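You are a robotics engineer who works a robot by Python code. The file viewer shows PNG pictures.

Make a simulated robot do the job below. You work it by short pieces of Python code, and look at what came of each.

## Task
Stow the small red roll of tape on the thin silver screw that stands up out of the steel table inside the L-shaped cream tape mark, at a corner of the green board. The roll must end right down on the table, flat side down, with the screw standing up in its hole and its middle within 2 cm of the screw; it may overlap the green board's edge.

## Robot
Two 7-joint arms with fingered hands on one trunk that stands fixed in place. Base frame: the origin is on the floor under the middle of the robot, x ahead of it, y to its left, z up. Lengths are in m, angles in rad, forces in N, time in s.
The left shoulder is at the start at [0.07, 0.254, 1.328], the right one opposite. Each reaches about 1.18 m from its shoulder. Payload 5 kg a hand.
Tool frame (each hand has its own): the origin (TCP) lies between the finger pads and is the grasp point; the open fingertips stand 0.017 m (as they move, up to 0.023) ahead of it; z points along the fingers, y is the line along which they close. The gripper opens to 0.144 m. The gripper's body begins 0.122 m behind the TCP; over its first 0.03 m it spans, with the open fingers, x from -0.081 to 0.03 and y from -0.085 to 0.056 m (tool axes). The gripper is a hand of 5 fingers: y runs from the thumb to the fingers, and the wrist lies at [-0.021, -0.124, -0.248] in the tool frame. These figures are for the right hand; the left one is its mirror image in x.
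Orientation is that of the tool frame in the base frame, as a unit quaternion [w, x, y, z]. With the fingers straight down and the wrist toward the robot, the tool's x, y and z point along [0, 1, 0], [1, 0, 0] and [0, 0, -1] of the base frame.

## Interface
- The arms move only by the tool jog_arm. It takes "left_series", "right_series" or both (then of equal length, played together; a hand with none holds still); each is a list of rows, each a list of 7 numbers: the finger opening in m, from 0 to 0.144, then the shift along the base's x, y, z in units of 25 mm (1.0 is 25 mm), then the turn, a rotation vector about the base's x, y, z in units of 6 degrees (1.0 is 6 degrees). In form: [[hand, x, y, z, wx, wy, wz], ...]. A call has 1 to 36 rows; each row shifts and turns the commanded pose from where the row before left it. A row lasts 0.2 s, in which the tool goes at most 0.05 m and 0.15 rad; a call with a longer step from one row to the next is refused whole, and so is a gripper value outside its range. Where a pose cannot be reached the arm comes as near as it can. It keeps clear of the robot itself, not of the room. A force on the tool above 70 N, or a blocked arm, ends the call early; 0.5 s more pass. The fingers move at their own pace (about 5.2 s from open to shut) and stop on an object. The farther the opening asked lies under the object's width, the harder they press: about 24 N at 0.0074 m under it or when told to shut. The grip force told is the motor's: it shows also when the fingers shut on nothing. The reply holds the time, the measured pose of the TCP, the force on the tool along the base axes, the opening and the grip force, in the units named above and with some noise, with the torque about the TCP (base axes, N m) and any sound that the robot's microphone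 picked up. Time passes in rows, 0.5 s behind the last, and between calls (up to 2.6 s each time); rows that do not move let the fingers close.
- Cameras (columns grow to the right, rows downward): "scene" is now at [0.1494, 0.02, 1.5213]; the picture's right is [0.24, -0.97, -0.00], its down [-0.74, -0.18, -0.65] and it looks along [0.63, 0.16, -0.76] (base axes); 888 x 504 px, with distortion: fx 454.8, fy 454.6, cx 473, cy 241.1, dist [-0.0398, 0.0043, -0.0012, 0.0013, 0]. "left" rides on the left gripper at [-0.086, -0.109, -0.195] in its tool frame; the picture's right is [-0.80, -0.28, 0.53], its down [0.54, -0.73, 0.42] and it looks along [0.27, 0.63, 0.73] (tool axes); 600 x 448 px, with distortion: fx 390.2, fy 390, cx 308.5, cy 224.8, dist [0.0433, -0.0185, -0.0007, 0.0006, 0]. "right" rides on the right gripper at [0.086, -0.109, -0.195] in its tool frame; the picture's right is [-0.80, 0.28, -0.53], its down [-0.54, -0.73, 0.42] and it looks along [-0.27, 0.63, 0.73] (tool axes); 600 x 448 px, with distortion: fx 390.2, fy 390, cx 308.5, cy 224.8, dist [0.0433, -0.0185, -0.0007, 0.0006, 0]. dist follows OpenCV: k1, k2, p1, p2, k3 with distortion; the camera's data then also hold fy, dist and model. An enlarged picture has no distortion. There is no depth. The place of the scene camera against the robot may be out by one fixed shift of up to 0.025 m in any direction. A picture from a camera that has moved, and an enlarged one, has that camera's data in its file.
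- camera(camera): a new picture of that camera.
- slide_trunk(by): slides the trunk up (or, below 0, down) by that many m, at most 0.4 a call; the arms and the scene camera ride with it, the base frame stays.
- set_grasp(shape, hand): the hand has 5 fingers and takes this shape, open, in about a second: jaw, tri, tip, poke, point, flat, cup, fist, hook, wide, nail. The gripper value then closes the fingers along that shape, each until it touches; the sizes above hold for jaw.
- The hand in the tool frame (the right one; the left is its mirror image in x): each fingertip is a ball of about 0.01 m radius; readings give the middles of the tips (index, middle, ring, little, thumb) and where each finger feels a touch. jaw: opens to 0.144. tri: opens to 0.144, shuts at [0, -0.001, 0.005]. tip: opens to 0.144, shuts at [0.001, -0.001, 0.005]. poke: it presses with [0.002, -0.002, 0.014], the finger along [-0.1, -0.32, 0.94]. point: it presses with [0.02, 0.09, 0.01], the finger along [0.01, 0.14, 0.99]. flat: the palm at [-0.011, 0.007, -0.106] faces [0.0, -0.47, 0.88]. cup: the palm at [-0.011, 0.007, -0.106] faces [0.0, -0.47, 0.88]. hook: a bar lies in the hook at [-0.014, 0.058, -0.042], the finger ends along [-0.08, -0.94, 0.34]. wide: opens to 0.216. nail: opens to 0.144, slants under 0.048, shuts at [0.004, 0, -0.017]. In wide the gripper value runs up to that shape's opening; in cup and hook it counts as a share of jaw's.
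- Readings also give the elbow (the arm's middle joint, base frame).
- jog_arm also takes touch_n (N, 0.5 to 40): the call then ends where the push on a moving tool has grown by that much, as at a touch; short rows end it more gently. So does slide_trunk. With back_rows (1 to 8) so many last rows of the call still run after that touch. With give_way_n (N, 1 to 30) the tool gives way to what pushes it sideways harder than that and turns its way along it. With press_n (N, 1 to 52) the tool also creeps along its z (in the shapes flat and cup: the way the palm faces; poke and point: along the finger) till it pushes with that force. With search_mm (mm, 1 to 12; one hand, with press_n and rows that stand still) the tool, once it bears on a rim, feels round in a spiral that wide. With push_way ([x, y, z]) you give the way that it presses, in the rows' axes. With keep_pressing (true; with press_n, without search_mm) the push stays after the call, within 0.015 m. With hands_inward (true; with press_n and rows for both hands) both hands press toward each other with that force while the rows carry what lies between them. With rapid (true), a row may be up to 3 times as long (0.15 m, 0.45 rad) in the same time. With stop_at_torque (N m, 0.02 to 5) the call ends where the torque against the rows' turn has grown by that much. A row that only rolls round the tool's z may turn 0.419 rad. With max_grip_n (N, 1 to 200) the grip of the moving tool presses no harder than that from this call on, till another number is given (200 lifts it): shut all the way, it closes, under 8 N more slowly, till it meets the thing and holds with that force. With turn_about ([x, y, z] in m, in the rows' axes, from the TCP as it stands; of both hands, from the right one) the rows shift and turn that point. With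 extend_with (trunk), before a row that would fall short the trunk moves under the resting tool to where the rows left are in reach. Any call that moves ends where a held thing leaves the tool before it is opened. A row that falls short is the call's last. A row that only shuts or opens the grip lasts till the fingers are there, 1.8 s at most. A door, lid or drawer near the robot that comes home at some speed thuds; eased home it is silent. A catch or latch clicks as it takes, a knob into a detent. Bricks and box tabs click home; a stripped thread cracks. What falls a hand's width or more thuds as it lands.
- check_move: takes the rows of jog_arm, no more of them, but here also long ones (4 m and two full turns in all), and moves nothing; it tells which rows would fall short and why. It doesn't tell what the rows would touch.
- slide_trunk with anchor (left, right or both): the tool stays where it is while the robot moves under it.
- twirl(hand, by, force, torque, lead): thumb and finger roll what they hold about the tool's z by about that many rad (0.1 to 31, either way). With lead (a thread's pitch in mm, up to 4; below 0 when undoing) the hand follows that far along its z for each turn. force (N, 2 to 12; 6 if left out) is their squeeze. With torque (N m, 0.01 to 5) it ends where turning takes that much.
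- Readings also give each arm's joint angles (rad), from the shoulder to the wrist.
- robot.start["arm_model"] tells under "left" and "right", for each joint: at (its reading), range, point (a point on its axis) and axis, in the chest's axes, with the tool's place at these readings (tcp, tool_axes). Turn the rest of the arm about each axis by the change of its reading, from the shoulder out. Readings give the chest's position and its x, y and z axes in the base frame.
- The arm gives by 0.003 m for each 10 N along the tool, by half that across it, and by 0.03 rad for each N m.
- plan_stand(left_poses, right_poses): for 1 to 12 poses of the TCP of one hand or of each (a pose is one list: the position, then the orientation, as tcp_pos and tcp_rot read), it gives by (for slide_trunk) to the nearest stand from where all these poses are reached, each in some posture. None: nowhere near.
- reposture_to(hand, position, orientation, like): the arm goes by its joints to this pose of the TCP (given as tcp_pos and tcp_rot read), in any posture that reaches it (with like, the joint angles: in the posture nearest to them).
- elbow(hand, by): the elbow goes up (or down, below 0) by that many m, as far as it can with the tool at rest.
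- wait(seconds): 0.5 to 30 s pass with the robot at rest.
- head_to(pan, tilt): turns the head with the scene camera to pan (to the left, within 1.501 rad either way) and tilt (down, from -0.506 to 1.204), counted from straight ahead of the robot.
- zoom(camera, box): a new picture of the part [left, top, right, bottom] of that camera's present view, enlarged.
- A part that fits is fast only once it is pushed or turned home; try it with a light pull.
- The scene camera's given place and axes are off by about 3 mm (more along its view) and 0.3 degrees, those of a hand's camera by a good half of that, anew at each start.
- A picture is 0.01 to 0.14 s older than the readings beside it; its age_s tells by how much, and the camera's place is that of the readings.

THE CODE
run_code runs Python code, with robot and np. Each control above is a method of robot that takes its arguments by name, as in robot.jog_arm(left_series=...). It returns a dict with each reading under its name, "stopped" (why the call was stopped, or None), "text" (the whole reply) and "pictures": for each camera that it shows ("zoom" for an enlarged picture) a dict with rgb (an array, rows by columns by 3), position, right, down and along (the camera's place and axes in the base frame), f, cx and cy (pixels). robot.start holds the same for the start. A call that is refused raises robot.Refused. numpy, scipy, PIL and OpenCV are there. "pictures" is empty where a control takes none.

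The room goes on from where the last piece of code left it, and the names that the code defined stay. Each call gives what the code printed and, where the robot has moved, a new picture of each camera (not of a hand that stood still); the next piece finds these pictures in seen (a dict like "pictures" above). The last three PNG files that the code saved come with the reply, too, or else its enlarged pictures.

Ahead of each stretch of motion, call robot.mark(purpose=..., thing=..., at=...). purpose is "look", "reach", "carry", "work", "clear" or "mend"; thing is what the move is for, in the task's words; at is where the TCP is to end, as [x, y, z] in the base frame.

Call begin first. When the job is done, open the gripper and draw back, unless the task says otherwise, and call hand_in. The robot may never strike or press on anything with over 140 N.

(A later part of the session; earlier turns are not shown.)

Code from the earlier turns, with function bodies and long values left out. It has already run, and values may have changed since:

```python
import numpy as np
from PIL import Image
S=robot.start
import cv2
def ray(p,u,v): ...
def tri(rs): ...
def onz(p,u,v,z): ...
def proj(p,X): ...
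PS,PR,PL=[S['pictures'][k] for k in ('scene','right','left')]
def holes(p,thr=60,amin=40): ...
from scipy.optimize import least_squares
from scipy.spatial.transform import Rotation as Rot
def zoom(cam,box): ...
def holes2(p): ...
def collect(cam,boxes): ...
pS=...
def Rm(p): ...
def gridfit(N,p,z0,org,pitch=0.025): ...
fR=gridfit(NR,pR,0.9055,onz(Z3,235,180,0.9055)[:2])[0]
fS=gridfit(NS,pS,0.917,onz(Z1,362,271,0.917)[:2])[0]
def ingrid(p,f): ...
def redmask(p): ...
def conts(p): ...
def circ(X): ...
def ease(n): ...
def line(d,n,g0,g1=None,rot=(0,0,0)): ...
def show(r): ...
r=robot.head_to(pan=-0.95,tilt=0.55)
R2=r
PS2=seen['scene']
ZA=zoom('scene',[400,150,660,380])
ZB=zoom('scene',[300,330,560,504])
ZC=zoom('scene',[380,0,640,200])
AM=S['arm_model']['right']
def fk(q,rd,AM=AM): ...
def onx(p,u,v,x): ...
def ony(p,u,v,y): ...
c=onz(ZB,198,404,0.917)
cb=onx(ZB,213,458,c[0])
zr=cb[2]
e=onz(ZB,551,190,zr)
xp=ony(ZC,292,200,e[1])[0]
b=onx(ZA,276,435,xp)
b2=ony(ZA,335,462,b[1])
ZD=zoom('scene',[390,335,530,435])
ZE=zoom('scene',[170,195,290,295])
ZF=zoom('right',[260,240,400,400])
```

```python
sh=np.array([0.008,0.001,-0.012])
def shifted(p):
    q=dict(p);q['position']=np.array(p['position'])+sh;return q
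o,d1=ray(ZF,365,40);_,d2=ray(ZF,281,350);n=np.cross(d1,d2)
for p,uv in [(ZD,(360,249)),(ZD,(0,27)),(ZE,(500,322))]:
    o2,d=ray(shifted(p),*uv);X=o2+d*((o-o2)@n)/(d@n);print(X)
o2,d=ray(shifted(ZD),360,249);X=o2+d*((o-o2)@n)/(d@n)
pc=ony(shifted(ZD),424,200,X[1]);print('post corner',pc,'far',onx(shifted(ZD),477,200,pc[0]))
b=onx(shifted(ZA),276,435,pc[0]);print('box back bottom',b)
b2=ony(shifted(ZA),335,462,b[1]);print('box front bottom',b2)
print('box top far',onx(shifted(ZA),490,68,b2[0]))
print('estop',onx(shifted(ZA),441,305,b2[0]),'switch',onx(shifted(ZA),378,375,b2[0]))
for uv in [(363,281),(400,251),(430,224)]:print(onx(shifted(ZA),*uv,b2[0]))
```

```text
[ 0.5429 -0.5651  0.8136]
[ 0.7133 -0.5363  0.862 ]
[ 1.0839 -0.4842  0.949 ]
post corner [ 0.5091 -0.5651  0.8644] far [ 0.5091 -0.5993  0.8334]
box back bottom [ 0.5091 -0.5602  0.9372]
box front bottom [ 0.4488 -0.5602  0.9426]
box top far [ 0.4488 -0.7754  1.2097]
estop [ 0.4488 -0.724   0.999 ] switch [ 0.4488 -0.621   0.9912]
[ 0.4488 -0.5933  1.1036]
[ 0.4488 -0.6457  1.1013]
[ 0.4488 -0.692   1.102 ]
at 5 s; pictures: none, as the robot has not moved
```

```python
qn=np.array(R2['right_joint angles']);rng=np.array(AM['range'])
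off=np.array(R2['right_tcp_pos'])-fk(qn,R2)[2];print('off',off)
Tdown=np.array([[0,1,0],[1,0,0],[0,0,-1.]])
def swivel(P):
    a=P[5]-P[1];a/=np.linalg.norm(a);e=P[3]-P[1];e-=a*(e@a)
    dn=np.array([0,0,-1.]);dn-=a*(dn@a);dn/=np.linalg.norm(dn);out=np.cross(dn,a)
    return np.arctan2(e@out,e@dn)
def ik(p,phi,q0,T=Tdown,rd=None):
    rd=rd or R2
    def res(q):
        P,A,t,Tq=fk(q,rd)
        return np.r_[(t+off-p)*5,Rot.from_matrix(Tq.T@T).as_rotvec(),swivel(P)-phi]
    r=least_squares(res,np.clip(q0,rng[:,0]+1e-3,rng[:,1]-1e-3),bounds=(rng[:,0],rng[:,1]));return r.x,np.linalg.norm(r.fun)
cam=np.array(PS2['position'])
def boxes(k):
    f=lambda v:cam+sh+k*(np.array(v)-cam)
    return {'box':(f([0.4242,-0.745,0.98]),f([0.4814,-0.5368,1.24])),
            'estop':(f([0.375,-0.72,1.015]),f([0.4242,-0.665,1.065])),
            'sw':(f([0.385,-0.625,1.0]),f([0.4242,-0.565,1.06])),
            'post':(f([0.4814,-0.578,0.3]),f([0.5126,-0.543,2.0])),
            'srail':(f([0.48,-0.62,1.35]),f([1.4,-0.55,1.40])),
            'rail':(np.array([0.45,-0.55,0.7]),np.array([0.6,1,0.865])),
            'table':(np.array([0.505,-0.295,0.85]),np.array([1.7,0.9,0.91]))}
def sd(X,lo,hi):
    d=np.maximum(lo-X,X-hi);return np.linalg.norm(np.maximum(d,0),axis=1)+np.minimum(d.max(1),0)
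def clear(q,k,rd=None):
    P,A,t,T=fk(q,rd or R2);s=np.linspace(0,1,15)[:,None]
    X=np.r_[P[2]+s*(P[3]-P[2]),P[3]+s*(P[4]-P[3]),P[4]+s*(P[5]-P[4])]
    rad=np.r_[np.full(15,0.075),np.linspace(0.075,0.055,15),np.full(15,0.055)]
    return {n:(sd(X,*b)-rad).min() for n,b in boxes(k).items()}
print('swivel now',np.degrees(swivel(fk(qn,R2)[0])),'start',np.degrees(swivel(fk(AM['at'],S)[0])))
for k in (0.9,0.93,0.96,1.0):print(k,{n:round(v,3) for n,v in clear(qn,k).items()},'start',round(clear(AM['at'],k,S)['box'],3))
for ph in (10,20,30,40):
    print('phi',ph)
    for p in ([0.671,-0.217,0.985],[0.671,-0.217,0.93],[0.8,-0.2,0.99],[0.922,-0.182,0.99],[0.922,-0.182,0.93]):
        q,e=ik(np.array(p),np.radians(ph),np.array([0.4,0.3,-0.2,2,0.3,-1.5,0.3]))
        c=clear(q,0.92);n=min(c,key=c.get)
        print(p,q.round(2),round(e,4),fk(q,R2)[0][3].round(3),n,round(c[n],3))
    q,e=ik(np.array([0.671,-0.217,0.985]),np.radians(ph),np.array([0.4,0.3,-0.2,2,0.3,-1.5,0.3]))
    for k in (0.9,0.93,1.0):print('  path',k,np.array([min(clear(qn+(q-qn)*s,k).values()) for s in np.linspace(0,1,11)]).round(3))
```

```text
off [ 0.0061 -0.0016 -0.0045]
swivel now 58.909098925321416 start 58.80701941804983
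0.9 {'box': np.float64(-0.015), 'estop': np.float64(0.053), 'sw': np.float64(0.076), 'post': np.float64(-0.001), 'srail': np.float64(0.008), 'rail': np.float64(0.308), 'table': np.float64(0.405)} start 0.018
0.93 {'box': np.float64(-0.002), 'estop': np.float64(0.069), 'sw': np.float64(0.087), 'post': np.float64(0.015), 'srail': np.float64(0.022), 'rail': np.float64(0.308), 'table': np.float64(0.405)} start 0.031
0.96 {'box': np.float64(0.011), 'estop': np.float64(0.084), 'sw': np.float64(0.099), 'post': np.float64(0.031), 'srail': np.float64(0.037), 'rail': np.float64(0.308), 'table': np.float64(0.405)} start 0.044
1.0 {'box': np.float64(0.028), 'estop': np.float64(0.104), 'sw': np.float64(0.117), 'post': np.float64(0.053), 'srail': np.float64(0.058), 'rail': np.float64(0.308), 'table': np.float64(0.405)} start 0.061
phi 10
[0.671, -0.217, 0.985] [ 0.37  0.14 -0.13  2.18  0.1  -1.88  0.19] 0.0 [ 0.269 -0.313  0.908] rail 0.09
[0.671, -0.217, 0.93] [ 0.27  0.14 -0.13  2.14  0.08 -1.76  0.19] 0.0 [ 0.229 -0.313  0.892] rail 0.092
[0.8, -0.2, 0.99] [ 0.58  0.1  -0.16  1.82  0.09 -1.74  0.18] 0.0 [ 0.352 -0.296  0.957] rail 0.059
[0.922, -0.182, 0.99] [ 0.79  0.06 -0.19  1.42  0.08 -1.55  0.18] 0.0 [ 0.425 -0.274  1.024] table 0.063
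[0.922, -0.182, 0.93] [ 0.72  0.06 -0.19  1.38  0.07 -1.45  0.18] 0.0 [ 0.405 -0.275  1.002] table 0.049
  path 0.9 [-0.015 -0.043 -0.049 -0.046 -0.045 -0.026  0.003  0.033  0.069  0.092
  0.09 ]
  path 0.93 [-0.002 -0.029 -0.036 -0.031 -0.028 -0.01   0.018  0.048  0.083  0.092
  0.09 ]
  path 1.0 [ 0.028  0.005 -0.001  0.004  0.012  0.027  0.053  0.086  0.098  0.092
  0.09 ]
phi 20
[0.671, -0.217, 0.985] [ 0.4   0.28 -0.22  2.18  0.22 -1.86  0.35] 0.0 [ 0.275 -0.377  0.925] rail 0.096
[0.671, -0.217, 0.93] [ 0.3   0.28 -0.23  2.14  0.18 -1.73  0.34] 0.0 [ 0.236 -0.377  0.908] rail 0.097
[0.8, -0.2, 0.99] [ 0.61  0.23 -0.28  1.82  0.21 -1.72  0.33] 0.0 [ 0.358 -0.351  0.972] rail 0.066
[0.922, -0.182, 0.99] [ 0.82  0.16 -0.33  1.42  0.21 -1.53  0.29] 0.0 [ 0.429 -0.319  1.035] table 0.073
[0.922, -0.182, 0.93] [ 0.75  0.16 -0.33  1.38  0.19 -1.43  0.29] 0.0 [ 0.41  -0.318  1.013] table 0.057
  path 0.9 [-0.015 -0.041 -0.048 -0.046 -0.042 -0.038 -0.02   0.006  0.032  0.064
  0.096]
  path 0.93 [-0.002 -0.027 -0.036 -0.034 -0.027 -0.023 -0.004  0.02   0.047  0.077
  0.096]
  path 1.0 [ 0.028  0.006 -0.002  0.001  0.008  0.015  0.033  0.056  0.084  0.102
  0.096]
phi 30
[0.671, -0.217, 0.985] [ 0.44  0.43 -0.33  2.18  0.33 -1.81  0.51] 0.0 [ 0.282 -0.437  0.953] box 0.056
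[0.671, -0.217, 0.93] [ 0.35  0.42 -0.34  2.14  0.28 -1.7   0.5 ] 0.0 [ 0.246 -0.436  0.934] box 0.077
[0.8, -0.2, 0.99] [ 0.65  0.36 -0.41  1.82  0.33 -1.68  0.47] 0.0 [ 0.364 -0.404  0.996] box 0.032
[0.922, -0.182, 0.99] [ 0.86  0.26 -0.47  1.42  0.33 -1.5   0.41] 0.0 [ 0.435 -0.36   1.055] box 0.065
[0.922, -0.182, 0.93] [ 0.79  0.26 -0.48  1.38  0.3  -1.4   0.41] 0.0 [ 0.417 -0.358  1.032] box 0.067
  path 0.9 [-0.015 -0.038 -0.052 -0.051 -0.046 -0.044 -0.037 -0.021  0.001  0.022
  0.048]
  path 0.93 [-0.002 -0.025 -0.036 -0.035 -0.031 -0.027 -0.021 -0.006  0.013  0.038
  0.061]
  path 1.0 [ 0.028  0.008 -0.002 -0.001  0.004  0.011  0.017  0.031  0.049  0.071
  0.096]
phi 40
[0.671, -0.217, 0.985] [ 0.5   0.56 -0.45  2.18  0.43 -1.75  0.66] 0.0 [ 0.291 -0.491  0.99 ] sw 0.011
[0.671, -0.217, 0.93] [ 0.41  0.56 -0.46  2.14  0.37 -1.65  0.65] 0.0 [ 0.259 -0.489  0.97 ] box 0.035
[0.8, -0.2, 0.99] [ 0.72  0.47 -0.55  1.82  0.44 -1.62  0.6 ] 0.0 [ 0.372 -0.451  1.029] box -0.014
[0.922, -0.182, 0.99] [ 0.92  0.36 -0.63  1.42  0.45 -1.45  0.52] 0.0 [ 0.441 -0.398  1.081] box 0.027
[0.922, -0.182, 0.93] [ 0.85  0.35 -0.64  1.38  0.41 -1.36  0.52] 0.0 [ 0.425 -0.395  1.057] box 0.03
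  path 0.9 [-0.015 -0.036 -0.051 -0.05  -0.047 -0.043 -0.045 -0.041 -0.03  -0.016
  0.004]
  path 0.93 [-0.002 -0.022 -0.038 -0.038 -0.036 -0.032 -0.028 -0.026 -0.014 -0.001
  0.015]
  path 1.0 [ 0.028  0.01  -0.001 -0.003 -0.001  0.004  0.01   0.013  0.022  0.035
  0.049]
at 5 s; pictures: none, as the robot has not moved
```

```python
from scipy.optimize import minimize
pre=np.array([0.671,-0.217,0.985])
qg,e=ik(pre,np.radians(15),np.array([0.4,0.3,-0.2,2,0.3,-1.5,0.3]));print(qg)
def cl(q,k=0.92):
    return min(clear(q,k).values())
c0=cl(qn);ss=np.linspace(0,1,9)[1:]
def cost(q):
    P,A,t,T=fk(q,R2);t0=fk(qn,R2)[2];t1=fk(qg,R2)[2]
    return np.linalg.norm(t-t0)+np.linalg.norm(t-t1)+0.1*(np.linalg.norm(q-qn)+np.linalg.norm(q-qg))+0.5*np.sum(Rot.from_matrix(T.T@Tdown).as_rotvec()**2)
def cons(q):
    return np.r_[[cl(qn+(q-qn)*s)-min(c0+0.07*s,0.04) for s in ss],[cl(q+(qg-q)*s)-0.04 for s in ss]]
best=[]
for q0 in ([0.35,0.7,-0.3,2.42,0.7,-1.8,0.7],[0.6,0.8,-0.6,2.45,0.7,-1.8,0.7]):
    rr=minimize(cost,q0,constraints={'type':'ineq','fun':cons},bounds=[(a+0.08,b-0.08) for a,b in rng],method='SLSQP',options={'maxiter':60})
    q=rr.x;P,A,t,T=fk(q,R2)
    print(rr.fun,rr.success,q.round(3),'tcp',t+off,'elbow',P[3],'rot',np.degrees(Rot.from_matrix(T.T@Tdown).as_rotvec()),'sw',np.degrees(swivel(P)),cons(q).min())
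    best.append(q)
```

```text
[ 0.3801  0.2088 -0.1727  2.1772  0.1603 -1.8731  0.2721]
3.752277887309485 False [ 0.779  2.13  -2.472  2.433  2.733 -0.404  2.922] tcp [-0.0163 -0.3365  0.8505] elbow [-0.1121 -0.6618  1.473 ] rot [ -5.2413 -22.5807  95.4457] sw -177.21870848798517 -0.03464743998519972
1.6103482363614716 False [-0.87   2.279 -0.685  2.433  1.911  1.229 -0.079] tcp [ 0.3865 -0.4114  0.9063] elbow [ 0.3062 -0.6233  1.4937] rot [ 18.3283 -18.0967   6.5742] sw -172.25565691646474 -0.03196407135067707
at 5 s; pictures: none, as the robot has not moved
```

```python
out=[]
for x in (0.52,0.55,0.58):
  for y in (-0.36,-0.30,-0.25):
    for z in (1.04,1.09,1.14):
      for ph in (15,25,35):
        q,e=ik(np.array([x,y,z]),np.radians(ph),np.array([0.3,0.5,-0.2,2.4,0.4,-1.8,0.5]))
        if e>1e-3 or (np.minimum(q-rng[:,0],rng[:,1]-q)<0.02).any(): continue
        a=np.array([cl(qn+(q-qn)*s) for s in ss]);b=np.array([cl(q+(qg-q)*s) for s in ss])
        out.append((min(a[0]-c0,0.02)+min(a[1]-c0,0.03)+min(a[3]-c0,0.05)+min(b.min(),0.05),(x,y,z,ph),q,a,b))
out.sort(key=lambda o:-o[0]);print(c0,len(out))
for o in out[:10]:print(o[1],o[2].round(2),fk(o[2],R2)[0][3].round(3),o[3].round(3),o[4].min().round(3))
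```

```text
-0.006615546023896551 9
(0.55, -0.3, 1.04, 35) [ 0.29  0.61 -0.07  2.48  0.58 -1.95  0.56] [ 0.211 -0.521  0.97 ] [-0.021 -0.024 -0.017 -0.006  0.003  0.007  0.021  0.04 ] 0.045
(0.55, -0.36, 1.04, 25) [ 0.22  0.5   0.17  2.45  0.57 -1.99  0.3 ] [ 0.193 -0.482  0.938] [-0.022 -0.026 -0.019 -0.009  0.     0.011  0.029  0.043] 0.047
(0.55, -0.36, 1.04, 35) [ 0.2   0.65  0.11  2.45  0.67 -1.89  0.45] [ 0.175 -0.541  0.973] [-0.018 -0.025 -0.02  -0.011 -0.001  0.01   0.021  0.031] 0.033
(0.58, -0.25, 1.04, 35) [ 0.41  0.56 -0.25  2.43  0.5  -1.97  0.62] [ 0.26  -0.495  0.975] [-0.025 -0.029 -0.023 -0.015 -0.015 -0.005  0.011  0.031] 0.041
(0.58, -0.3, 1.04, 35) [ 0.34  0.61 -0.11  2.41  0.57 -1.92  0.54] [ 0.23  -0.518  0.976] [-0.022 -0.029 -0.024 -0.015 -0.006 -0.004  0.009  0.026] 0.034
(0.58, -0.36, 1.04, 25) [ 0.27  0.5   0.13  2.38  0.55 -1.96  0.29] [ 0.213 -0.48   0.944] [-0.023 -0.03  -0.026 -0.018 -0.009 -0.001  0.017  0.03 ] 0.038
(0.55, -0.36, 1.09, 35) [ 0.33  0.7   0.1   2.45  0.77 -1.98  0.51] [ 0.217 -0.556  1.002] [-0.015 -0.02  -0.021 -0.016 -0.009 -0.001  0.008  0.017] 0.012
(0.58, -0.36, 1.04, 35) [ 0.26  0.65  0.06  2.38  0.65 -1.86  0.44] [ 0.197 -0.539  0.979] [-0.02  -0.028 -0.027 -0.02  -0.013 -0.004  0.005  0.014] 0.02
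(0.58, -0.36, 1.09, 35) [ 0.38  0.69  0.04  2.38  0.74 -1.96  0.49] [ 0.236 -0.552  1.007] [-0.017 -0.025 -0.027 -0.025 -0.02  -0.014 -0.008 -0.001] -0.001
at 5 s; pictures: none, as the robot has not moved
```

```python
from scipy.optimize import differential_evolution
import time
def rotm(a,t):
    K=np.array([[0,-a[2],a[1]],[a[2],0,-a[0]],[-a[1],a[0],0]])
    return np.eye(3)+np.sin(t)[:,None,None]*K+(1-np.cos(t))[:,None,None]*(K@K)
P0=np.array(AM['point']);A0=np.array(AM['axis']);A0=A0/np.linalg.norm(A0,axis=1)[:,None]
def fkb(Q,rd):
    n=len(Q);Rr=np.tile(np.eye(3),(n,1,1));t=np.zeros((n,3));pts=[]
    for i in range(7):
        pts.append(Rr@P0[i]+t)
        Ri=rotm(A0[i],Q[:,i]-AM['at'][i]);ti=P0[i]-Ri@P0[i]
        t=np.einsum('nij,nj->ni',Rr,ti)+t;Rr=Rr@Ri
    pts.append(Rr@np.array(AM['tcp'])+t)
    return np.stack(pts,1)@np.array(rd['chest axes'])+np.array(rd['chest position'])
def clb(Q,k=0.92,rd=None,names=None):
    P=fkb(Q,rd or R2);s=np.linspace(0,1,20)[None,:,None]
    seg=lambda a,b:P[:,a,None]+s*(P[:,b,None]-P[:,a,None])
    X=np.concatenate([seg(2,3),seg(3,4),seg(4,5)],1)
    rad=np.r_[np.full(20,0.075),np.linspace(0.075,0.055,20),np.full(20,0.055)]
    return np.min([(sd(X.reshape(-1,3),*b).reshape(len(Q),-1)-rad).min(1) for n,b in boxes(k).items() if names is None or n in names],0)
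ss=np.linspace(0,1,17)[1:];c0=clb(qn[None])[0]
def full(v): return np.r_[v,(qn[4:]+qg[4:])/2]
def obj(v,slope):
    q=full(v);a=clb(qn+(q-qn)*ss[:,None]);b=clb(q+(qg-q)*ss[:,None])
    W=fkb(np.array([qn,q,qg]),R2)[:,5]
    return np.linalg.norm(W[1]-W[0])+np.linalg.norm(W[2]-W[1])+0.1*(np.linalg.norm(v-qn[:4])+np.linalg.norm(v-qg[:4]))+10*(np.maximum(np.minimum(c0+slope*ss,0.04)-a,0).sum()+np.maximum(0.04-b,0).sum())
sol={}
for slope in (0.06,0.1):
    t0=time.time()
    rr=differential_evolution(obj,[(0,1.5),(0,1.3),(-1,0.6),(2.0,2.47)],args=(slope,),maxiter=40,popsize=10,seed=1,polish=False)
    q=full(rr.x)
    w=least_squares(lambda w:Rot.from_matrix(fk(np.r_[rr.x,w],R2)[3].T@Tdown).as_rotvec(),q[4:],bounds=([-2,-1.95,-2],[2,0,2]))
    q=np.r_[rr.x,w.x];sol[slope]=q;P,A,t,T=fk(q,R2)
    print(slope,rr.fun,q.round(3),'tcp',t+off,'wrist',P[5],'elbow',P[3],'rot',np.degrees(w.fun),'sw',np.degrees(swivel(P)),time.time()-t0)
    for k in (0.9,0.93,1.0):print(k,clb(qn+(q-qn)*np.r_[0,ss][::2,None],k).round(3),clb(q+(qg-q)*ss[::2,None],k).round(3))
```

```text
0.06 2.061171983510663 [ 0.003  0.013 -0.309  2.47  -0.179 -1.843  0.209] tcp [ 0.5158 -0.1352  0.924 ] wrist [ 0.3854 -0.1549  1.1767] elbow [ 0.104  -0.2495  0.8608] rot [0. 0. 0.] sw 0.9083356694443542 3.294508218765259
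0.9 [-0.015 -0.039 -0.022 -0.005  0.045  0.104  0.148  0.165  0.184] [0.177 0.161 0.147 0.133 0.12  0.11  0.102 0.095]
0.93 [-0.002 -0.025 -0.007  0.01   0.057  0.117  0.148  0.165  0.184] [0.177 0.161 0.147 0.133 0.12  0.11  0.102 0.095]
1.0 [0.028 0.009 0.027 0.045 0.09  0.142 0.148 0.165 0.184] [0.177 0.161 0.147 0.133 0.12  0.11  0.102 0.095]
0.1 2.6745890383269435 [ 0.     0.    -0.598  2.468 -0.364 -1.891  0.379] tcp [ 0.4738 -0.0472  0.924 ] wrist [ 0.3434 -0.0668  1.1767] elbow [ 0.0984 -0.2343  0.8608] rot [0. 0. 0.] sw 0.08723826725685196 4.668848752975464
0.9 [-0.015 -0.038 -0.026  0.002  0.061  0.128  0.153  0.177  0.205] [0.195 0.174 0.155 0.138 0.123 0.11  0.102 0.095]
0.93 [-0.002 -0.023 -0.009  0.017  0.07   0.139  0.153  0.177  0.205] [0.195 0.174 0.155 0.138 0.123 0.11  0.102 0.095]
1.0 [0.028 0.01  0.031 0.051 0.098 0.14  0.153 0.177 0.205] [0.195 0.174 0.155 0.138 0.123 0.11  0.102 0.095]
at 5 s; pictures: none, as the robot has not moved
```

```python
pn=np.array(R2['right_tcp_pos']);ph0=swivel(fk(qn,R2)[0])
for d in ([-0.04,0,0],[-0.04,0,0.02],[-0.05,0,0.03],[-0.05,-0.02,0.02],[-0.06,-0.02,0.02],[-0.07,-0.04,0.02],[-0.08,-0.05,0.0],[-0.06,-0.02,0]):
    q,e=ik(pn+d,ph0,qn)
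    print(d,q.round(2),round(e,4),'box',clb(q[None],names=['box']).round(3),'post',clb(q[None],names=['post','srail']).round(3),'direct',clb(q+(qg-q)*ss[:,None]).min().round(3))
    def obj2(v):
        qq=full(v);a=clb(q+(qq-q)*ss[:,None]);b=clb(qq+(qg-qq)*ss[:,None])
        W=fkb(np.array([q,qq,qg]),R2)[:,5]
        return np.linalg.norm(W[1]-W[0])+np.linalg.norm(W[2]-W[1])+0.1*(np.linalg.norm(v-q[:4])+np.linalg.norm(v-qg[:4]))+30*(max(0.035-a.min(),0)+max(0.04-b.min(),0))
    rr=differential_evolution(obj2,[(0,1.5),(0.15,1.3),(-1,0.6),(2.0,2.47)],maxiter=30,popsize=10,seed=1,polish=False)
    qq=full(rr.x);P=fkb(qq[None],R2)[0]
    print('   via',rr.x.round(2),'wrist',P[5].round(3),'elbow',P[3].round(3),clb(q+(qq-q)*ss[:,None]).min().round(3),clb(qq+(qg-qq)*ss[:,None]).min().round(3))
for h in (0.1,0.15,0.2,0.25):
    rd=dict(R2);rd['chest position']=np.array(R2['chest position'])+[0,0,h]
    for ph in (10,15):
        q,e=ik(pre,np.radians(ph),qg,rd=rd)
        q2,e2=ik(np.array([0.922,-0.182,0.93]),np.radians(ph),qg,rd=rd)
        print('trunk',h,ph,q.round(2),clb(qn+(q-qn)*np.r_[0,ss][::2,None],rd=rd).round(3),q2.round(2),round(e2,4))
```

```text
[-0.04, 0, 0] [ 0.62  1.1  -0.23  2.41  1.07 -1.76  0.84] 0.0 box [0.019] post [0.038] direct -0.023
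   via [0.03 0.82 0.03 2.47] wrist [ 0.404 -0.371  1.243] elbow [ 0.115 -0.596  1.012] 0.001 0.041
[-0.04, 0, 0.02] [ 0.69  1.11 -0.26  2.4   1.11 -1.78  0.86] 0.0 box [0.026] post [0.036] direct -0.029
   via [ 0.1   0.79 -0.03  2.47] wrist [ 0.41  -0.355  1.251] elbow [ 0.139 -0.584  1.003] -0.003 0.04
[-0.05, 0, 0.03] [ 0.71  1.12 -0.25  2.42  1.14 -1.79  0.87] 0.0 box [0.036] post [0.042] direct -0.028
   via [ 0.02  0.86 -0.    2.47] wrist [ 0.402 -0.368  1.235] elbow [ 0.11  -0.607  1.023] 0.003 0.04
[-0.05, -0.02, 0.02] [ 0.59  1.15 -0.14  2.41  1.14 -1.75  0.82] 0.0 box [0.041] post [0.04] direct -0.025
   via [0.12 0.73 0.03 2.47] wrist [ 0.411 -0.363  1.265] elbow [ 0.147 -0.568  0.99 ] 0.002 0.04
[-0.06, -0.02, 0.02] [ 0.56  1.15 -0.11  2.43  1.15 -1.76  0.83] 0.0 box [0.047] post [0.047] direct -0.021
   via [0.09 0.74 0.06 2.47] wrist [ 0.407 -0.371  1.259] elbow [ 0.133 -0.572  0.99 ] 0.008 0.041
[-0.07, -0.04, 0.02] [ 0.43  1.18  0.03  2.44  1.18 -1.73  0.78] 0.0 box [0.061] post [0.049] direct -0.02
   via [0.16 0.66 0.09 2.47] wrist [ 0.411 -0.37   1.281] elbow [ 0.161 -0.545  0.973] 0.01 0.041
[-0.08, -0.05, 0.0] [ 0.26  1.18  0.16  2.46  1.15 -1.7   0.75] 0.0 box [0.061] post [0.054] direct -0.015
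   via [0.21 0.56 0.15 2.47] wrist [ 0.411 -0.377  1.298] elbow [ 0.186 -0.507  0.952] 0.015 0.043
[-0.06, -0.02, 0] [ 0.48  1.14 -0.08  2.44  1.1  -1.74  0.81] 0.0 box [0.039] post [0.049] direct -0.016
   via [ 0.16  0.72 -0.03  2.47] wrist [ 0.416 -0.347  1.262] elbow [ 0.16  -0.56   0.986] 0.008 0.042
trunk 0.1 10 [ 0.21  0.14 -0.13  2.1   0.07 -1.65  0.18] [ 0.01   0.005 -0.02  -0.025 -0.     0.035  0.076  0.123  0.165] [ 0.64  0.06 -0.2   1.28  0.06 -1.26  0.18] 0.0
trunk 0.1 15 [ 0.22  0.21 -0.18  2.1   0.11 -1.64  0.26] [ 0.01   0.004 -0.017 -0.028 -0.007  0.024  0.062  0.104  0.149] [ 0.66  0.1  -0.27  1.28  0.11 -1.26  0.24] 0.0
trunk 0.15 10 [ 0.15  0.14 -0.14  2.04  0.05 -1.53  0.18] [ 0.01   0.003  0.005 -0.02   0.002  0.038  0.081  0.128  0.173] [ 0.62  0.05 -0.21  1.2   0.05 -1.16  0.19] 0.0
trunk 0.15 15 [ 0.16  0.21 -0.19  2.04  0.09 -1.53  0.26] [ 0.01   0.003  0.005 -0.019 -0.004  0.028  0.068  0.111  0.155] [ 0.63  0.1  -0.28  1.2   0.1  -1.16  0.24] 0.0
trunk 0.2 10 [ 0.1   0.14 -0.14  1.98  0.04 -1.41  0.18] [0.01  0.001 0.003 0.005 0.003 0.04  0.084 0.13  0.176] [ 0.61  0.05 -0.21  1.11  0.04 -1.06  0.19] 0.0
trunk 0.2 15 [ 0.11  0.21 -0.19  1.98  0.07 -1.41  0.26] [ 0.01   0.001  0.002  0.009 -0.002  0.031  0.071  0.115  0.16 ] [ 0.62  0.09 -0.29  1.11  0.09 -1.05  0.24] 0.0
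trunk 0.25 10 [ 0.06  0.13 -0.15  1.9   0.03 -1.3   0.19] [ 0.01  -0.001 -0.     0.012  0.015  0.04   0.085  0.131  0.178] [ 0.61  0.04 -0.21  0.99  0.04 -0.94  0.19] 0.0
trunk 0.25 15 [ 0.07  0.2  -0.2   1.9   0.06 -1.29  0.26] [ 0.01  -0.001 -0.001  0.01   0.015  0.031  0.072  0.117  0.164] [ 0.62  0.08 -0.29  0.99  0.08 -0.94  0.25] 0.0
at 5 s; pictures: none, as the robot has not moved
```

```python
for d in ([-0.06,-0.02,0.02],[-0.07,-0.04,0.02]):
  q1,e=ik(pn+d,ph0,qn)
  for h in (0.15,0.2,0.25,0.3):
    rd=dict(R2);rd['chest position']=np.array(R2['chest position'])+[0,0,h]
    qa,ea=ik(pn+d,ph0,q1,rd=rd)
    for ph in (5,15):
        q,e=ik(pre,np.radians(ph),qg,rd=rd)
        Qe=np.array([ik(pn+d,a,qa,rd=rd)[0] for a in np.linspace(ph0,np.radians(ph),7)])
        Qj=np.array([ik(pn+d+(pre-pn-d)*s,np.radians(ph),q,rd=rd)[0] for s in np.linspace(0,1,7)])
        print(d,h,ph,'anch',qa.round(2),'direct(anch)',clb(qa+(q-qa)*ss[:,None],rd=rd).min().round(3),'direct(ride)',clb(q1+(q-q1)*ss[:,None],rd=rd).min().round(3),'swivel',clb(Qe,rd=rd).min().round(3),'jog',clb(Qj,rd=rd).min().round(3),Qe[-1].round(2))
```

```text
[-0.06, -0.02, 0.02] 0.15 5 anch [ 0.08  1.02  0.01  2.45  0.81 -1.58  0.71] direct(anch) 0.024 direct(ride) -0.004 swivel 0.055 jog 0.077 [ 0.19  0.18  0.34  2.47  0.35 -2.01 -0.07]
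[-0.06, -0.02, 0.02] 0.15 15 anch [ 0.08  1.02  0.01  2.45  0.81 -1.58  0.71] direct(anch) 0.021 direct(ride) -0.004 swivel 0.055 jog 0.069 [ 0.18  0.33  0.27  2.46  0.46 -2.01  0.11]
[-0.06, -0.02, 0.02] 0.2 5 anch [-0.03  0.97 -0.01  2.43  0.7  -1.5   0.68] direct(anch) 0.037 direct(ride) 0.01 swivel 0.065 jog 0.073 [ 0.13  0.14  0.33  2.43  0.3  -1.95 -0.12]
[-0.06, -0.02, 0.02] 0.2 15 anch [-0.03  0.97 -0.01  2.43  0.7  -1.5   0.68] direct(anch) 0.035 direct(ride) 0.009 swivel 0.065 jog 0.073 [ 0.08  0.29  0.27  2.43  0.4  -1.9   0.05]
[-0.06, -0.02, 0.02] 0.25 5 anch [-0.11  0.92 -0.03  2.39  0.6  -1.41  0.65] direct(anch) 0.05 direct(ride) 0.009 swivel 0.068 jog 0.073 [ 0.03  0.1   0.34  2.39  0.28 -1.81 -0.16]
[-0.06, -0.02, 0.02] 0.25 15 anch [-0.11  0.92 -0.03  2.39  0.6  -1.41  0.65] direct(anch) 0.047 direct(ride) 0.008 swivel 0.068 jog 0.073 [-0.01  0.25  0.27  2.39  0.36 -1.76  0.  ]
[-0.06, -0.02, 0.02] 0.3 5 anch [-0.17  0.88 -0.07  2.33  0.52 -1.32  0.62] direct(anch) 0.061 direct(ride) 0.002 swivel 0.07 jog 0.073 [-0.05  0.06  0.33  2.33  0.26 -1.68 -0.19]
[-0.06, -0.02, 0.02] 0.3 15 anch [-0.17  0.88 -0.07  2.33  0.52 -1.32  0.62] direct(anch) 0.059 direct(ride) 0.001 swivel 0.07 jog 0.073 [-0.09  0.21  0.26  2.33  0.33 -1.63 -0.04]
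[-0.07, -0.04, 0.02] 0.15 5 anch [-0.02  1.02  0.12  2.46  0.83 -1.55  0.67] direct(anch) 0.02 direct(ride) 0.001 swivel 0.057 jog 0.066 [ 0.18  0.19  0.4   2.48  0.4  -2.01 -0.09]
[-0.07, -0.04, 0.02] 0.15 15 anch [-0.02  1.02  0.12  2.46  0.83 -1.55  0.67] direct(anch) 0.019 direct(ride) -0.004 swivel 0.057 jog 0.06 [ 0.16  0.34  0.33  2.46  0.5  -2.01  0.08]
[-0.07, -0.04, 0.02] 0.2 5 anch [-0.12  0.96  0.1   2.43  0.73 -1.47  0.63] direct(anch) 0.033 direct(ride) 0.009 swivel 0.059 jog 0.06 [ 0.12  0.14  0.4   2.43  0.34 -1.96 -0.15]
[-0.07, -0.04, 0.02] 0.2 15 anch [-0.12  0.96  0.1   2.43  0.73 -1.47  0.63] direct(anch) 0.031 direct(ride) 0.008 swivel 0.059 jog 0.06 [ 0.06  0.29  0.33  2.43  0.44 -1.9   0.01]
[-0.07, -0.04, 0.02] 0.25 5 anch [-0.19  0.92  0.07  2.39  0.63 -1.39  0.6 ] direct(anch) 0.044 direct(ride) 0.003 swivel 0.06 jog 0.06 [ 0.02  0.1   0.4   2.39  0.31 -1.82 -0.2 ]
[-0.07, -0.04, 0.02] 0.25 15 anch [-0.19  0.92  0.07  2.39  0.63 -1.39  0.6 ] direct(anch) 0.042 direct(ride) 0.002 swivel 0.06 jog 0.06 [-0.03  0.24  0.33  2.39  0.4  -1.76 -0.04]
[-0.07, -0.04, 0.02] 0.3 5 anch [-0.24  0.87  0.02  2.34  0.55 -1.3   0.57] direct(anch) 0.051 direct(ride) -0.005 swivel 0.06 jog 0.06 [-0.05  0.06  0.39  2.34  0.3  -1.68 -0.24]
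[-0.07, -0.04, 0.02] 0.3 15 anch [-0.24  0.87  0.02  2.34  0.55 -1.3   0.57] direct(anch) 0.053 direct(ride) -0.006 swivel 0.06 jog 0.06 [-0.11  0.2   0.32  2.34  0.37 -1.63 -0.08]
at 5 s; pictures: none, as the robot has not moved
```

```python
d=np.array([-0.06,-0.015,0.02])
robot.mark(purpose='mend',thing='right forearm clear of the control box',at=[float(v) for v in pn+d])
r=robot.jog_arm(right_series=line(d,5,0.09));show(r);R3=r
print(clb(np.array([r['right_joint angles']]),rd=r))
ZG=zoom('scene',[400,150,660,380])
```

```text
stopped None
time: 6.8
right_tcp_pos: [0.5395, -0.3623, 1.1733]
right_tcp_rot: [-0.002, 0.707, 0.707, -0.001]
right_wrist_force: [-0.5, 0.4, -0.1]
right_torque: [0.04, -0.01, -0.01]
right_finger_gap: 0.0919
right_grip_force: 0.0
right_shape: tri
right_fingertips: [[0.012, 0.0552, 0.0058], [-0.0137, 0.0545, 0.0055], [-0.0354, -0.0103, -0.0784], [-0.0513, -0.0124, -0.088], [-0.0006, -0.0565, 0.0047]]
right_joint angles: [0.611, 1.206, -0.183, 2.443, 1.169, -1.716, 0.871]
right_elbow: [0.2002, -0.6883, 1.2056]
right joints allow a turn about the tool's z of: [0.524, -4.014]
the right forearm leant on something, up to 6 N
trunk travel left (down, up): [-0.426, 0.514]
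chest position: [0.0056, -0.0026, 1.3273]
chest axes: [[1.0, -0.0001, -0.0052], [0.0001, 1.0, 0.0018], [0.0052, -0.0018, 1.0]]
head pan, tilt: [-0.948, 0.55]
stops so far: 1
[0.052]
at 7 s; pictures: scene, right, 044_zoom.png
```

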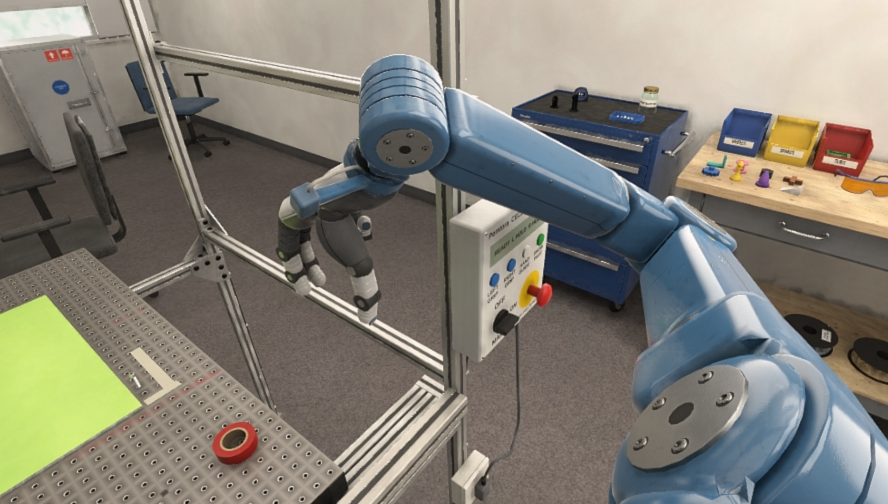

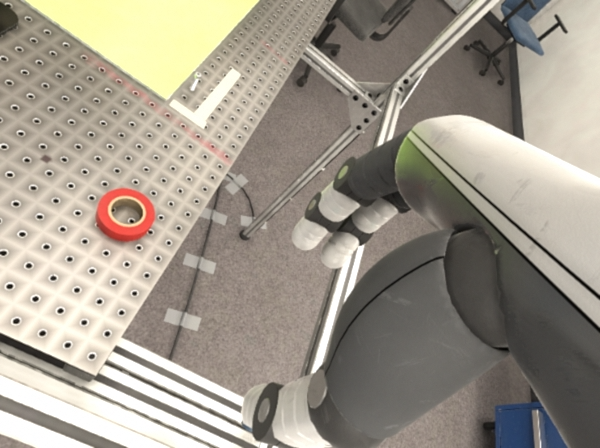

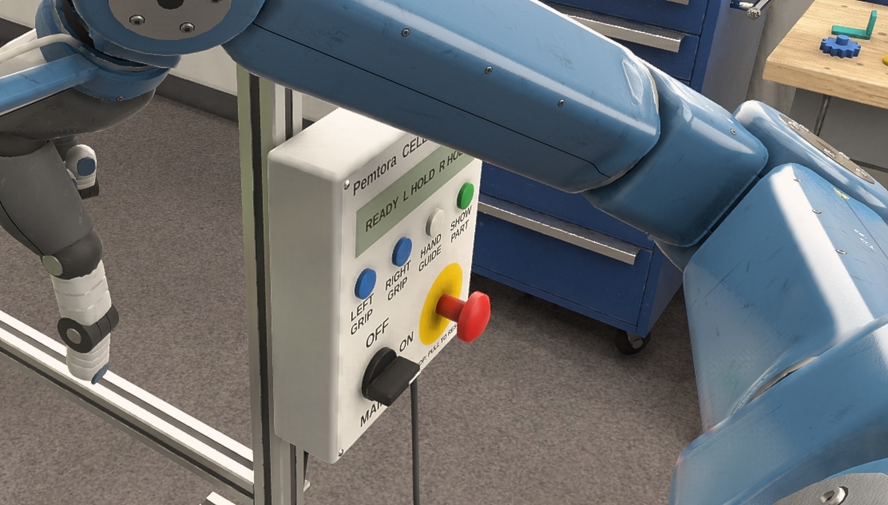

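```python
print('top corner (k=1)',onx(ZG,336,178,0.4242))
robot.mark(purpose='mend',thing='right elbow clear of the control box',at=[float(v) for v in R3['right_tcp_pos']])
r=robot.slide_trunk(by=0.25,anchor='both');print(r['text']);R4=r
print(clb(np.array([r['right_joint angles']]),rd=r))
ZH=zoom('scene',[400,280,660,504])
```

```text
top corner (k=1) [ 0.4242 -0.5325  1.2396]
time: 11.0
left_tcp_pos: [0.8245, 0.121, 1.1896]
left_tcp_rot: [-0.002, 0.707, 0.707, -0.001]
left_wrist_force: [0.4, -0.3, -0.1]
left_torque: [0.01, -0.01, -0.01]
left_finger_gap: 0.1434
left_grip_force: 0.0
left_shape: jaw
left_fingertips: [[-0.0093, 0.0804, 0.0057], [0.0159, 0.0819, 0.0062], [0.039, 0.0826, 0.0004], [0.0608, 0.0795, -0.0263], [0.0007, -0.0825, 0.003]]
left_joint angles: [0.602, 0.126, -0.368, 1.696, 0.099, -1.607, 0.379]
left_elbow: [0.3599, 0.3013, 1.2126]
right_tcp_pos: [0.5392, -0.3622, 1.1729]
right_tcp_rot: [-0.002, 0.707, 0.707, -0.001]
right_wrist_force: [-0.7, 0.7, 0.0]
right_torque: [0.01, 0.01, 0.0]
right_finger_gap: 0.0919
right_grip_force: 0.1
right_shape: tri
right_fingertips: [[0.012, 0.0552, 0.0058], [-0.0137, 0.0545, 0.0055], [-0.0354, -0.0103, -0.0784], [-0.0513, -0.0124, -0.088], [-0.0006, -0.0565, 0.0047]]
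right_joint angles: [-0.012, 1.178, -0.253, 2.398, 0.621, -1.267, 0.897]
right_elbow: [0.1016, -0.6836, 1.3865]
trunk travel left (down, up): [-0.676, 0.264]
chest position: [0.0063, -0.0036, 1.5776]
chest axes: [[1.0, 0.0, -0.0044], [0.0, 1.0, 0.0017], [0.0044, -0.0017, 1.0]]
head pan, tilt: [-0.948, 0.55]
stops so far: 1
[0.0655]
at 11 s; pictures: scene, 047_zoom.png
```

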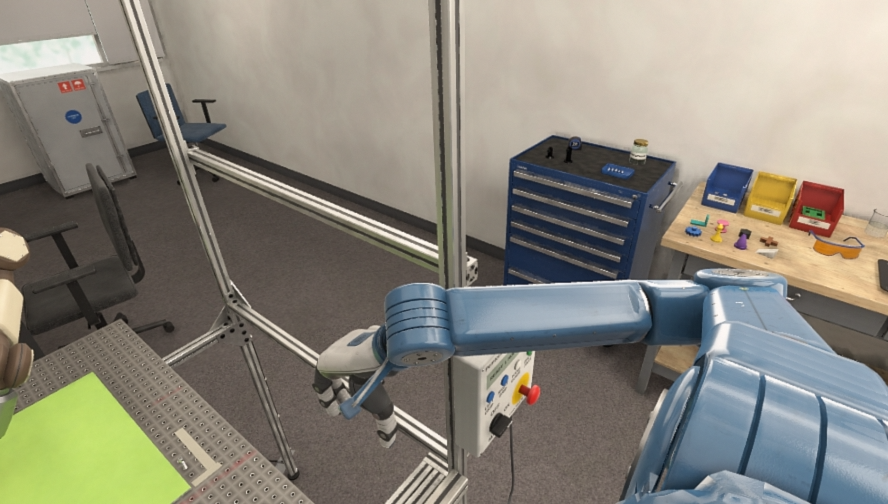

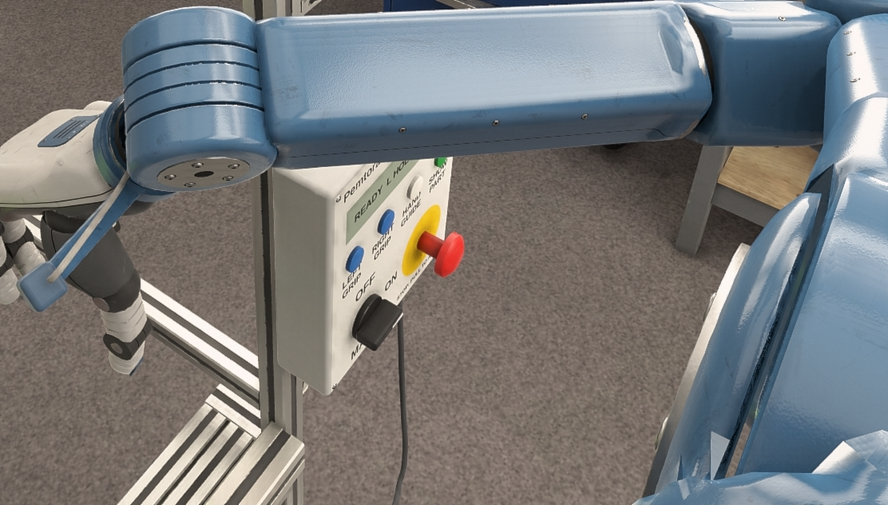

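```python
PS4=seen['scene']
for n,a,b in [('screw top-left',(346,185),(338,200)),('left grip',(366,283),(355,260)),('estop',(477,316),(452,254)),('bot screw',(341,452),(334,387))]:
    X,e=tri([ray(ZG,*a),ray(ZH,*b)]);print(n,X,e[0],'k',(X[0]-cam[0])/(0.4242-cam[0]))
robot.mark(purpose='look',thing='roll, screw and the way between them',at=[float(v) for v in R4['right_tcp_pos']])
r=robot.head_to(pan=-0.25,tilt=0.85);R5=r
```

```text
screw top-left [ 0.401  -0.5091  1.254 ] 9.654909082595918e-06 k 0.9230566160272822
left grip [ 0.3982 -0.5305  1.1707] 0.0001075389486074702 k 0.9139686236748913
estop [ 0.3717 -0.6495  1.0793] 9.237185242044535e-05 k 0.826302026106268
bot screw [ 0.3987 -0.5058  1.0382] 0.000288277700575137 k 0.9155348442872114
at 12 s; pictures: scene
```

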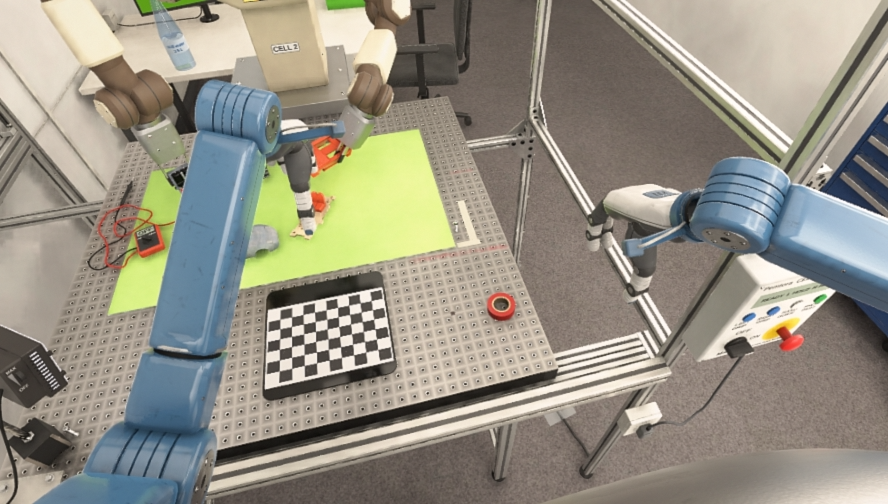

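```python
PS5=seen['scene']
print('cell wrist',tri([ray(PS5,371,90),ray(PS4,3,365)]),tri([ray(PS5,355,125),ray(PS,585,22)]))
q4=np.array(R4['right_joint angles']);print('swivel',np.degrees(swivel(fk(q4,R4)[0])),np.array(R4['right_tcp_pos'])-fk(q4,R4)[2])
for ph in (10,15,20):
    q,e=ik(pre,np.radians(ph),qg,rd=R4)
    Q=q4+(q-q4)*np.r_[0,ss][::2,None]
    print(ph,q.round(3),fk(q,R4)[0][3],clb(Q,rd=R4).round(3))
    print('  carry',clb(np.array([ik(np.array([x,-0.217+(x-0.671)*0.14,0.985]),np.radians(ph),q,rd=R4)[0] for x in np.linspace(0.671,0.922,6)]),rd=R4).round(3))
print(fkb(Q,R4)[:,7]+off)
```

```text
cell wrist (array([ 1.1857, -0.0371,  1.1731]), [np.float64(0.007533506332432831), np.float64(0.007533506332432946)]) (array([1.2377, 0.0265, 1.0559]), [np.float64(0.0017931605212082146), np.float64(0.0017931605212082326)])
swivel 75.15262106139716 [ 0.0053 -0.0012 -0.005 ]
10 [ 0.058  0.134 -0.148  1.899  0.029 -1.3    0.189] [ 0.1314 -0.3123  1.1166] [0.065 0.058 0.055 0.043 0.042 0.062 0.094 0.133 0.178]
  carry [0.178 0.175 0.171 0.165 0.161 0.16 ]
15 [ 0.071  0.201 -0.204  1.899  0.056 -1.297  0.266] [ 0.1363 -0.3415  1.1218] [0.065 0.058 0.055 0.043 0.039 0.057 0.085 0.121 0.163]
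  carry [0.163 0.157 0.151 0.144 0.141 0.142]
20 [ 0.087  0.267 -0.263  1.899  0.082 -1.292  0.342] [ 0.1427 -0.3699  1.1292] [0.065 0.057 0.054 0.043 0.037 0.051 0.077 0.109 0.148]
  carry [0.148 0.139 0.13  0.124 0.121 0.125]
[[ 0.54   -0.3626  1.1734]
 [ 0.5669 -0.3599  1.1542]
 [ 0.5906 -0.3544  1.1326]
 [ 0.6112 -0.3451  1.109 ]
 [ 0.6289 -0.331   1.0838]
 [ 0.6436 -0.3116  1.0578]
 [ 0.6554 -0.2863  1.032 ]
 [ 0.6645 -0.2548  1.0074]
 [ 0.671  -0.217   0.985 ]]
at 12 s; pictures: none, as the robot has not moved
```

```python
q,e=ik(pre,np.radians(13),qg,rd=R4)
robot.mark(purpose='reach',thing='small red roll of tape',at=[0.671,-0.217,0.932])
r=robot.reposture_to(hand='right',position=[float(v) for v in pre],orientation=[0,0.70711,0.70711,0],like=[float(v) for v in q]);show(r);R6=r
```

```text
stopped None
time: 16.7
right_tcp_pos: [0.6705, -0.2168, 0.9856]
right_tcp_rot: [-0.001, 0.707, 0.707, 0.001]
right_wrist_force: [0.0, -0.2, 0.5]
right_torque: [0.0, 0.01, 0.02]
right_finger_gap: 0.0919
right_grip_force: 0.1
right_shape: tri
right_fingertips: [[0.012, 0.0552, 0.0058], [-0.0137, 0.0545, 0.0055], [-0.0354, -0.0103, -0.0784], [-0.0513, -0.0124, -0.088], [-0.0006, -0.0565, 0.0047]]
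right_joint angles: [0.068, 0.206, -0.202, 1.901, 0.058, -1.286, 0.267]
right_elbow: [0.1334, -0.3444, 1.1232]
trunk travel left (down, up): [-0.676, 0.264]
chest position: [0.0076, -0.0004, 1.579]
chest axes: [[1.0, 0.0, -0.005], [0.0, 1.0, 0.0003], [0.005, -0.0003, 1.0]]
head pan, tilt: [-0.251, 0.848]
stops so far: 1
at 17 s; pictures: scene, right
```

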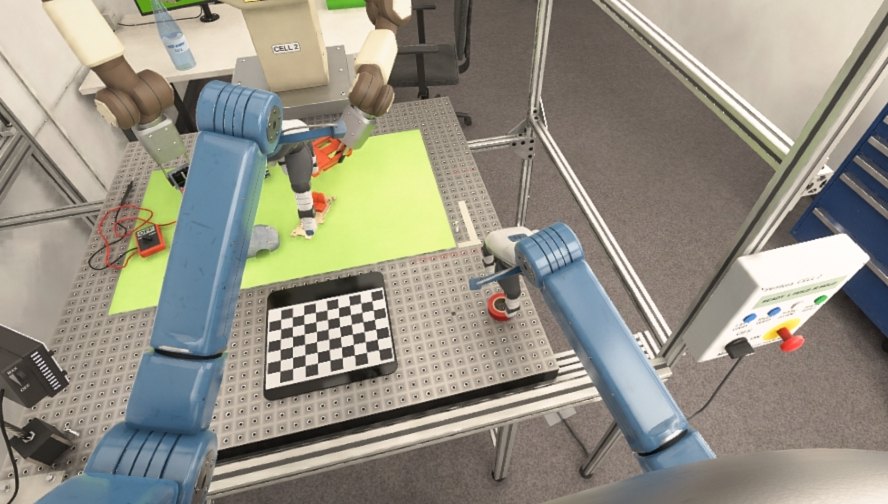

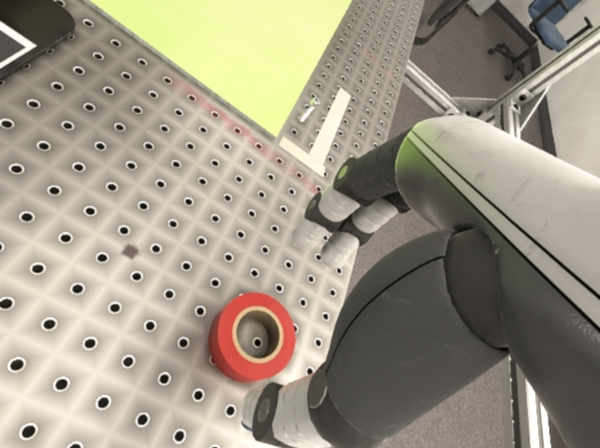

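```python
PR6=seen['right']
N6,p6=collect('right',[[x,y,x+150,y+110] for x,y in [(0,90),(0,200),(0,320),(130,110),(130,200),(100,330),(280,30),(260,260)]])
f6=gridfit(N6,p6,0.9055,fR[:2]);print(f6);f6=f6[0]
ZR=zoom('right',[190,280,320,390])
G6=ingrid(ZR,f6);cc=circ(np.array([onz(G6,u,v,0.019) for u,v in conts(G6)[1][::4]]));print(cc)
print('roll',Rot.from_rotvec(f6[3:]).apply(np.r_[cc[0][:2],0])+f6[:3])
def toolR(rd):
    w,x,y,z=rd['right_tcp_rot'];return Rot.from_quat([x,y,z,w]).as_matrix()
def tips(rd): return np.array(rd['right_fingertips'])@toolR(rd).T+np.array(rd['right_tcp_pos'])
print(tips(R6));print('cam in tool',toolR(R6).T@(PR6['position']-np.array(R6['right_tcp_pos'])))
ZT=zoom('right',[200,190,420,448])
im=ZT['rgb'].copy();im=cv2.resize(im,None,fx=2,fy=2)
for t in tips(R6)[[0,1,4]]:
    u,v=proj(ZT,t)[0];rad=0.01*ZT['f']/((t-ZT['position'])@ZT['along'])
    cv2.circle(im,(int(2*u),int(2*v)),int(2*rad),(0,255,0),1)
Image.fromarray(im).save('tips.png')
```

```text
(array([ 0.923 , -0.1781,  0.9029, -0.0001, -0.0012,  0.0023]), np.float64(0.0103966187098542), np.int64(89), 89)
(array([-0.2513, -0.0416,  0.0202]), np.float64(5.3171463945147345e-05))
roll [ 0.6718 -0.2202  0.9026]
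[[ 0.7257 -0.2048  0.9798]
 [ 0.725  -0.2305  0.9801]
 [ 0.6602 -0.2524  1.0639]
 [ 0.6581 -0.2683  1.0735]
 [ 0.614  -0.2174  0.9809]]
cam in tool [ 0.086  -0.1084 -0.1937]
at 17 s; pictures: tips.png
```

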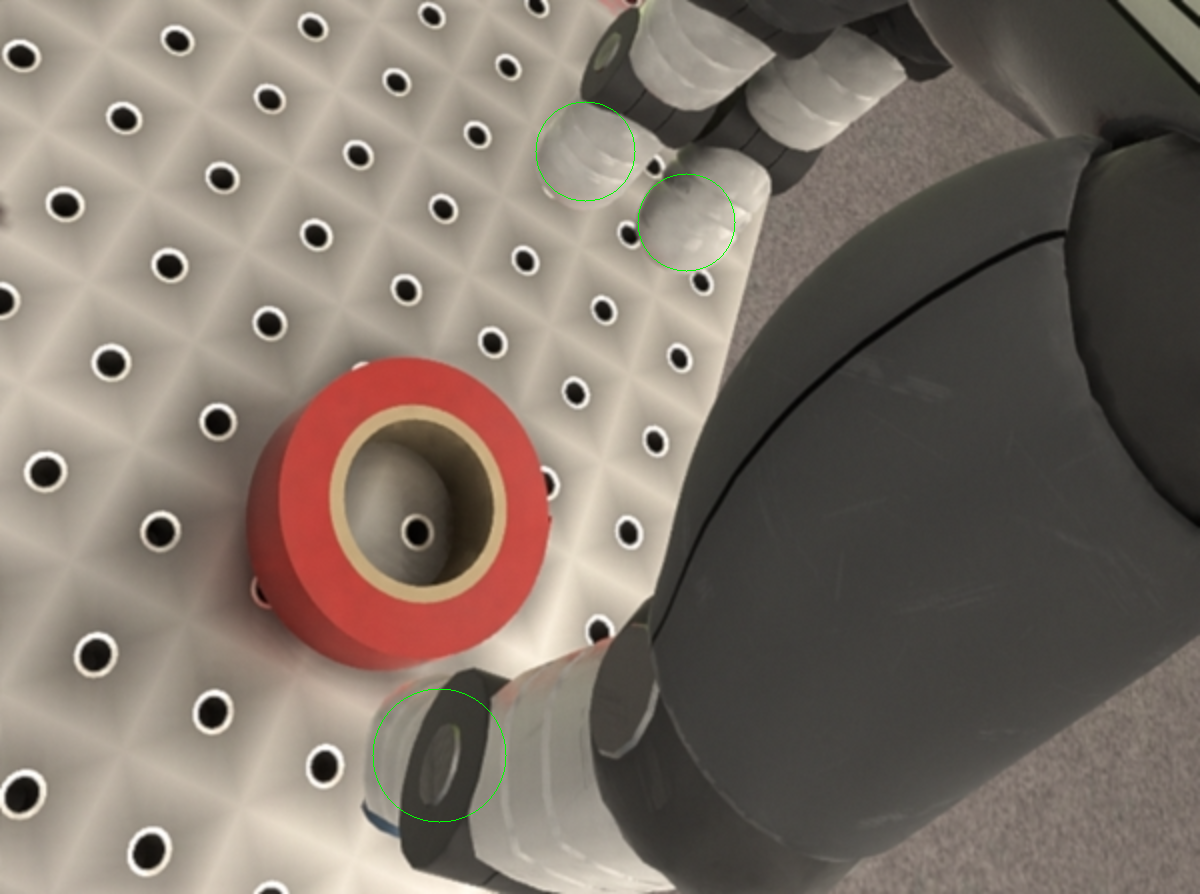

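```python
N7,p7=collect('scene',[[x,y,x+100,y+60] for x,y in [(390,260),(400,320),(470,330),(380,360),(280,385),(440,180)]])
f7=gridfit(N7,p7,0.917,fS[:2]);print(f7,fS,p7['position'],pS['position'])
f7=f7[0]
zc=lambda f:(Rot.from_rotvec(f[3:]).apply([-0.25,0.05,0])+f[:3])[2]
print('scale',(p7['position'][2]-pS['position'][2])/((p7['position'][2]-zc(f7))-(pS['position'][2]-zc(fS))))
Image.fromarray(np.zeros((8,8,3),np.uint8)).save('x.png')
```

```text
(array([ 0.9116, -0.1778,  0.9223,  0.0031,  0.0024,  0.0019]), np.float64(0.010815792745766384), np.int64(207), 207) [ 0.9124 -0.1783  0.9177  0.0016  0.0034  0.0019] [ 0.1507 -0.0241  1.7728] [0.1494 0.02   1.5213]
scale 1.0181283881533167
at 17 s; pictures: x.png
```

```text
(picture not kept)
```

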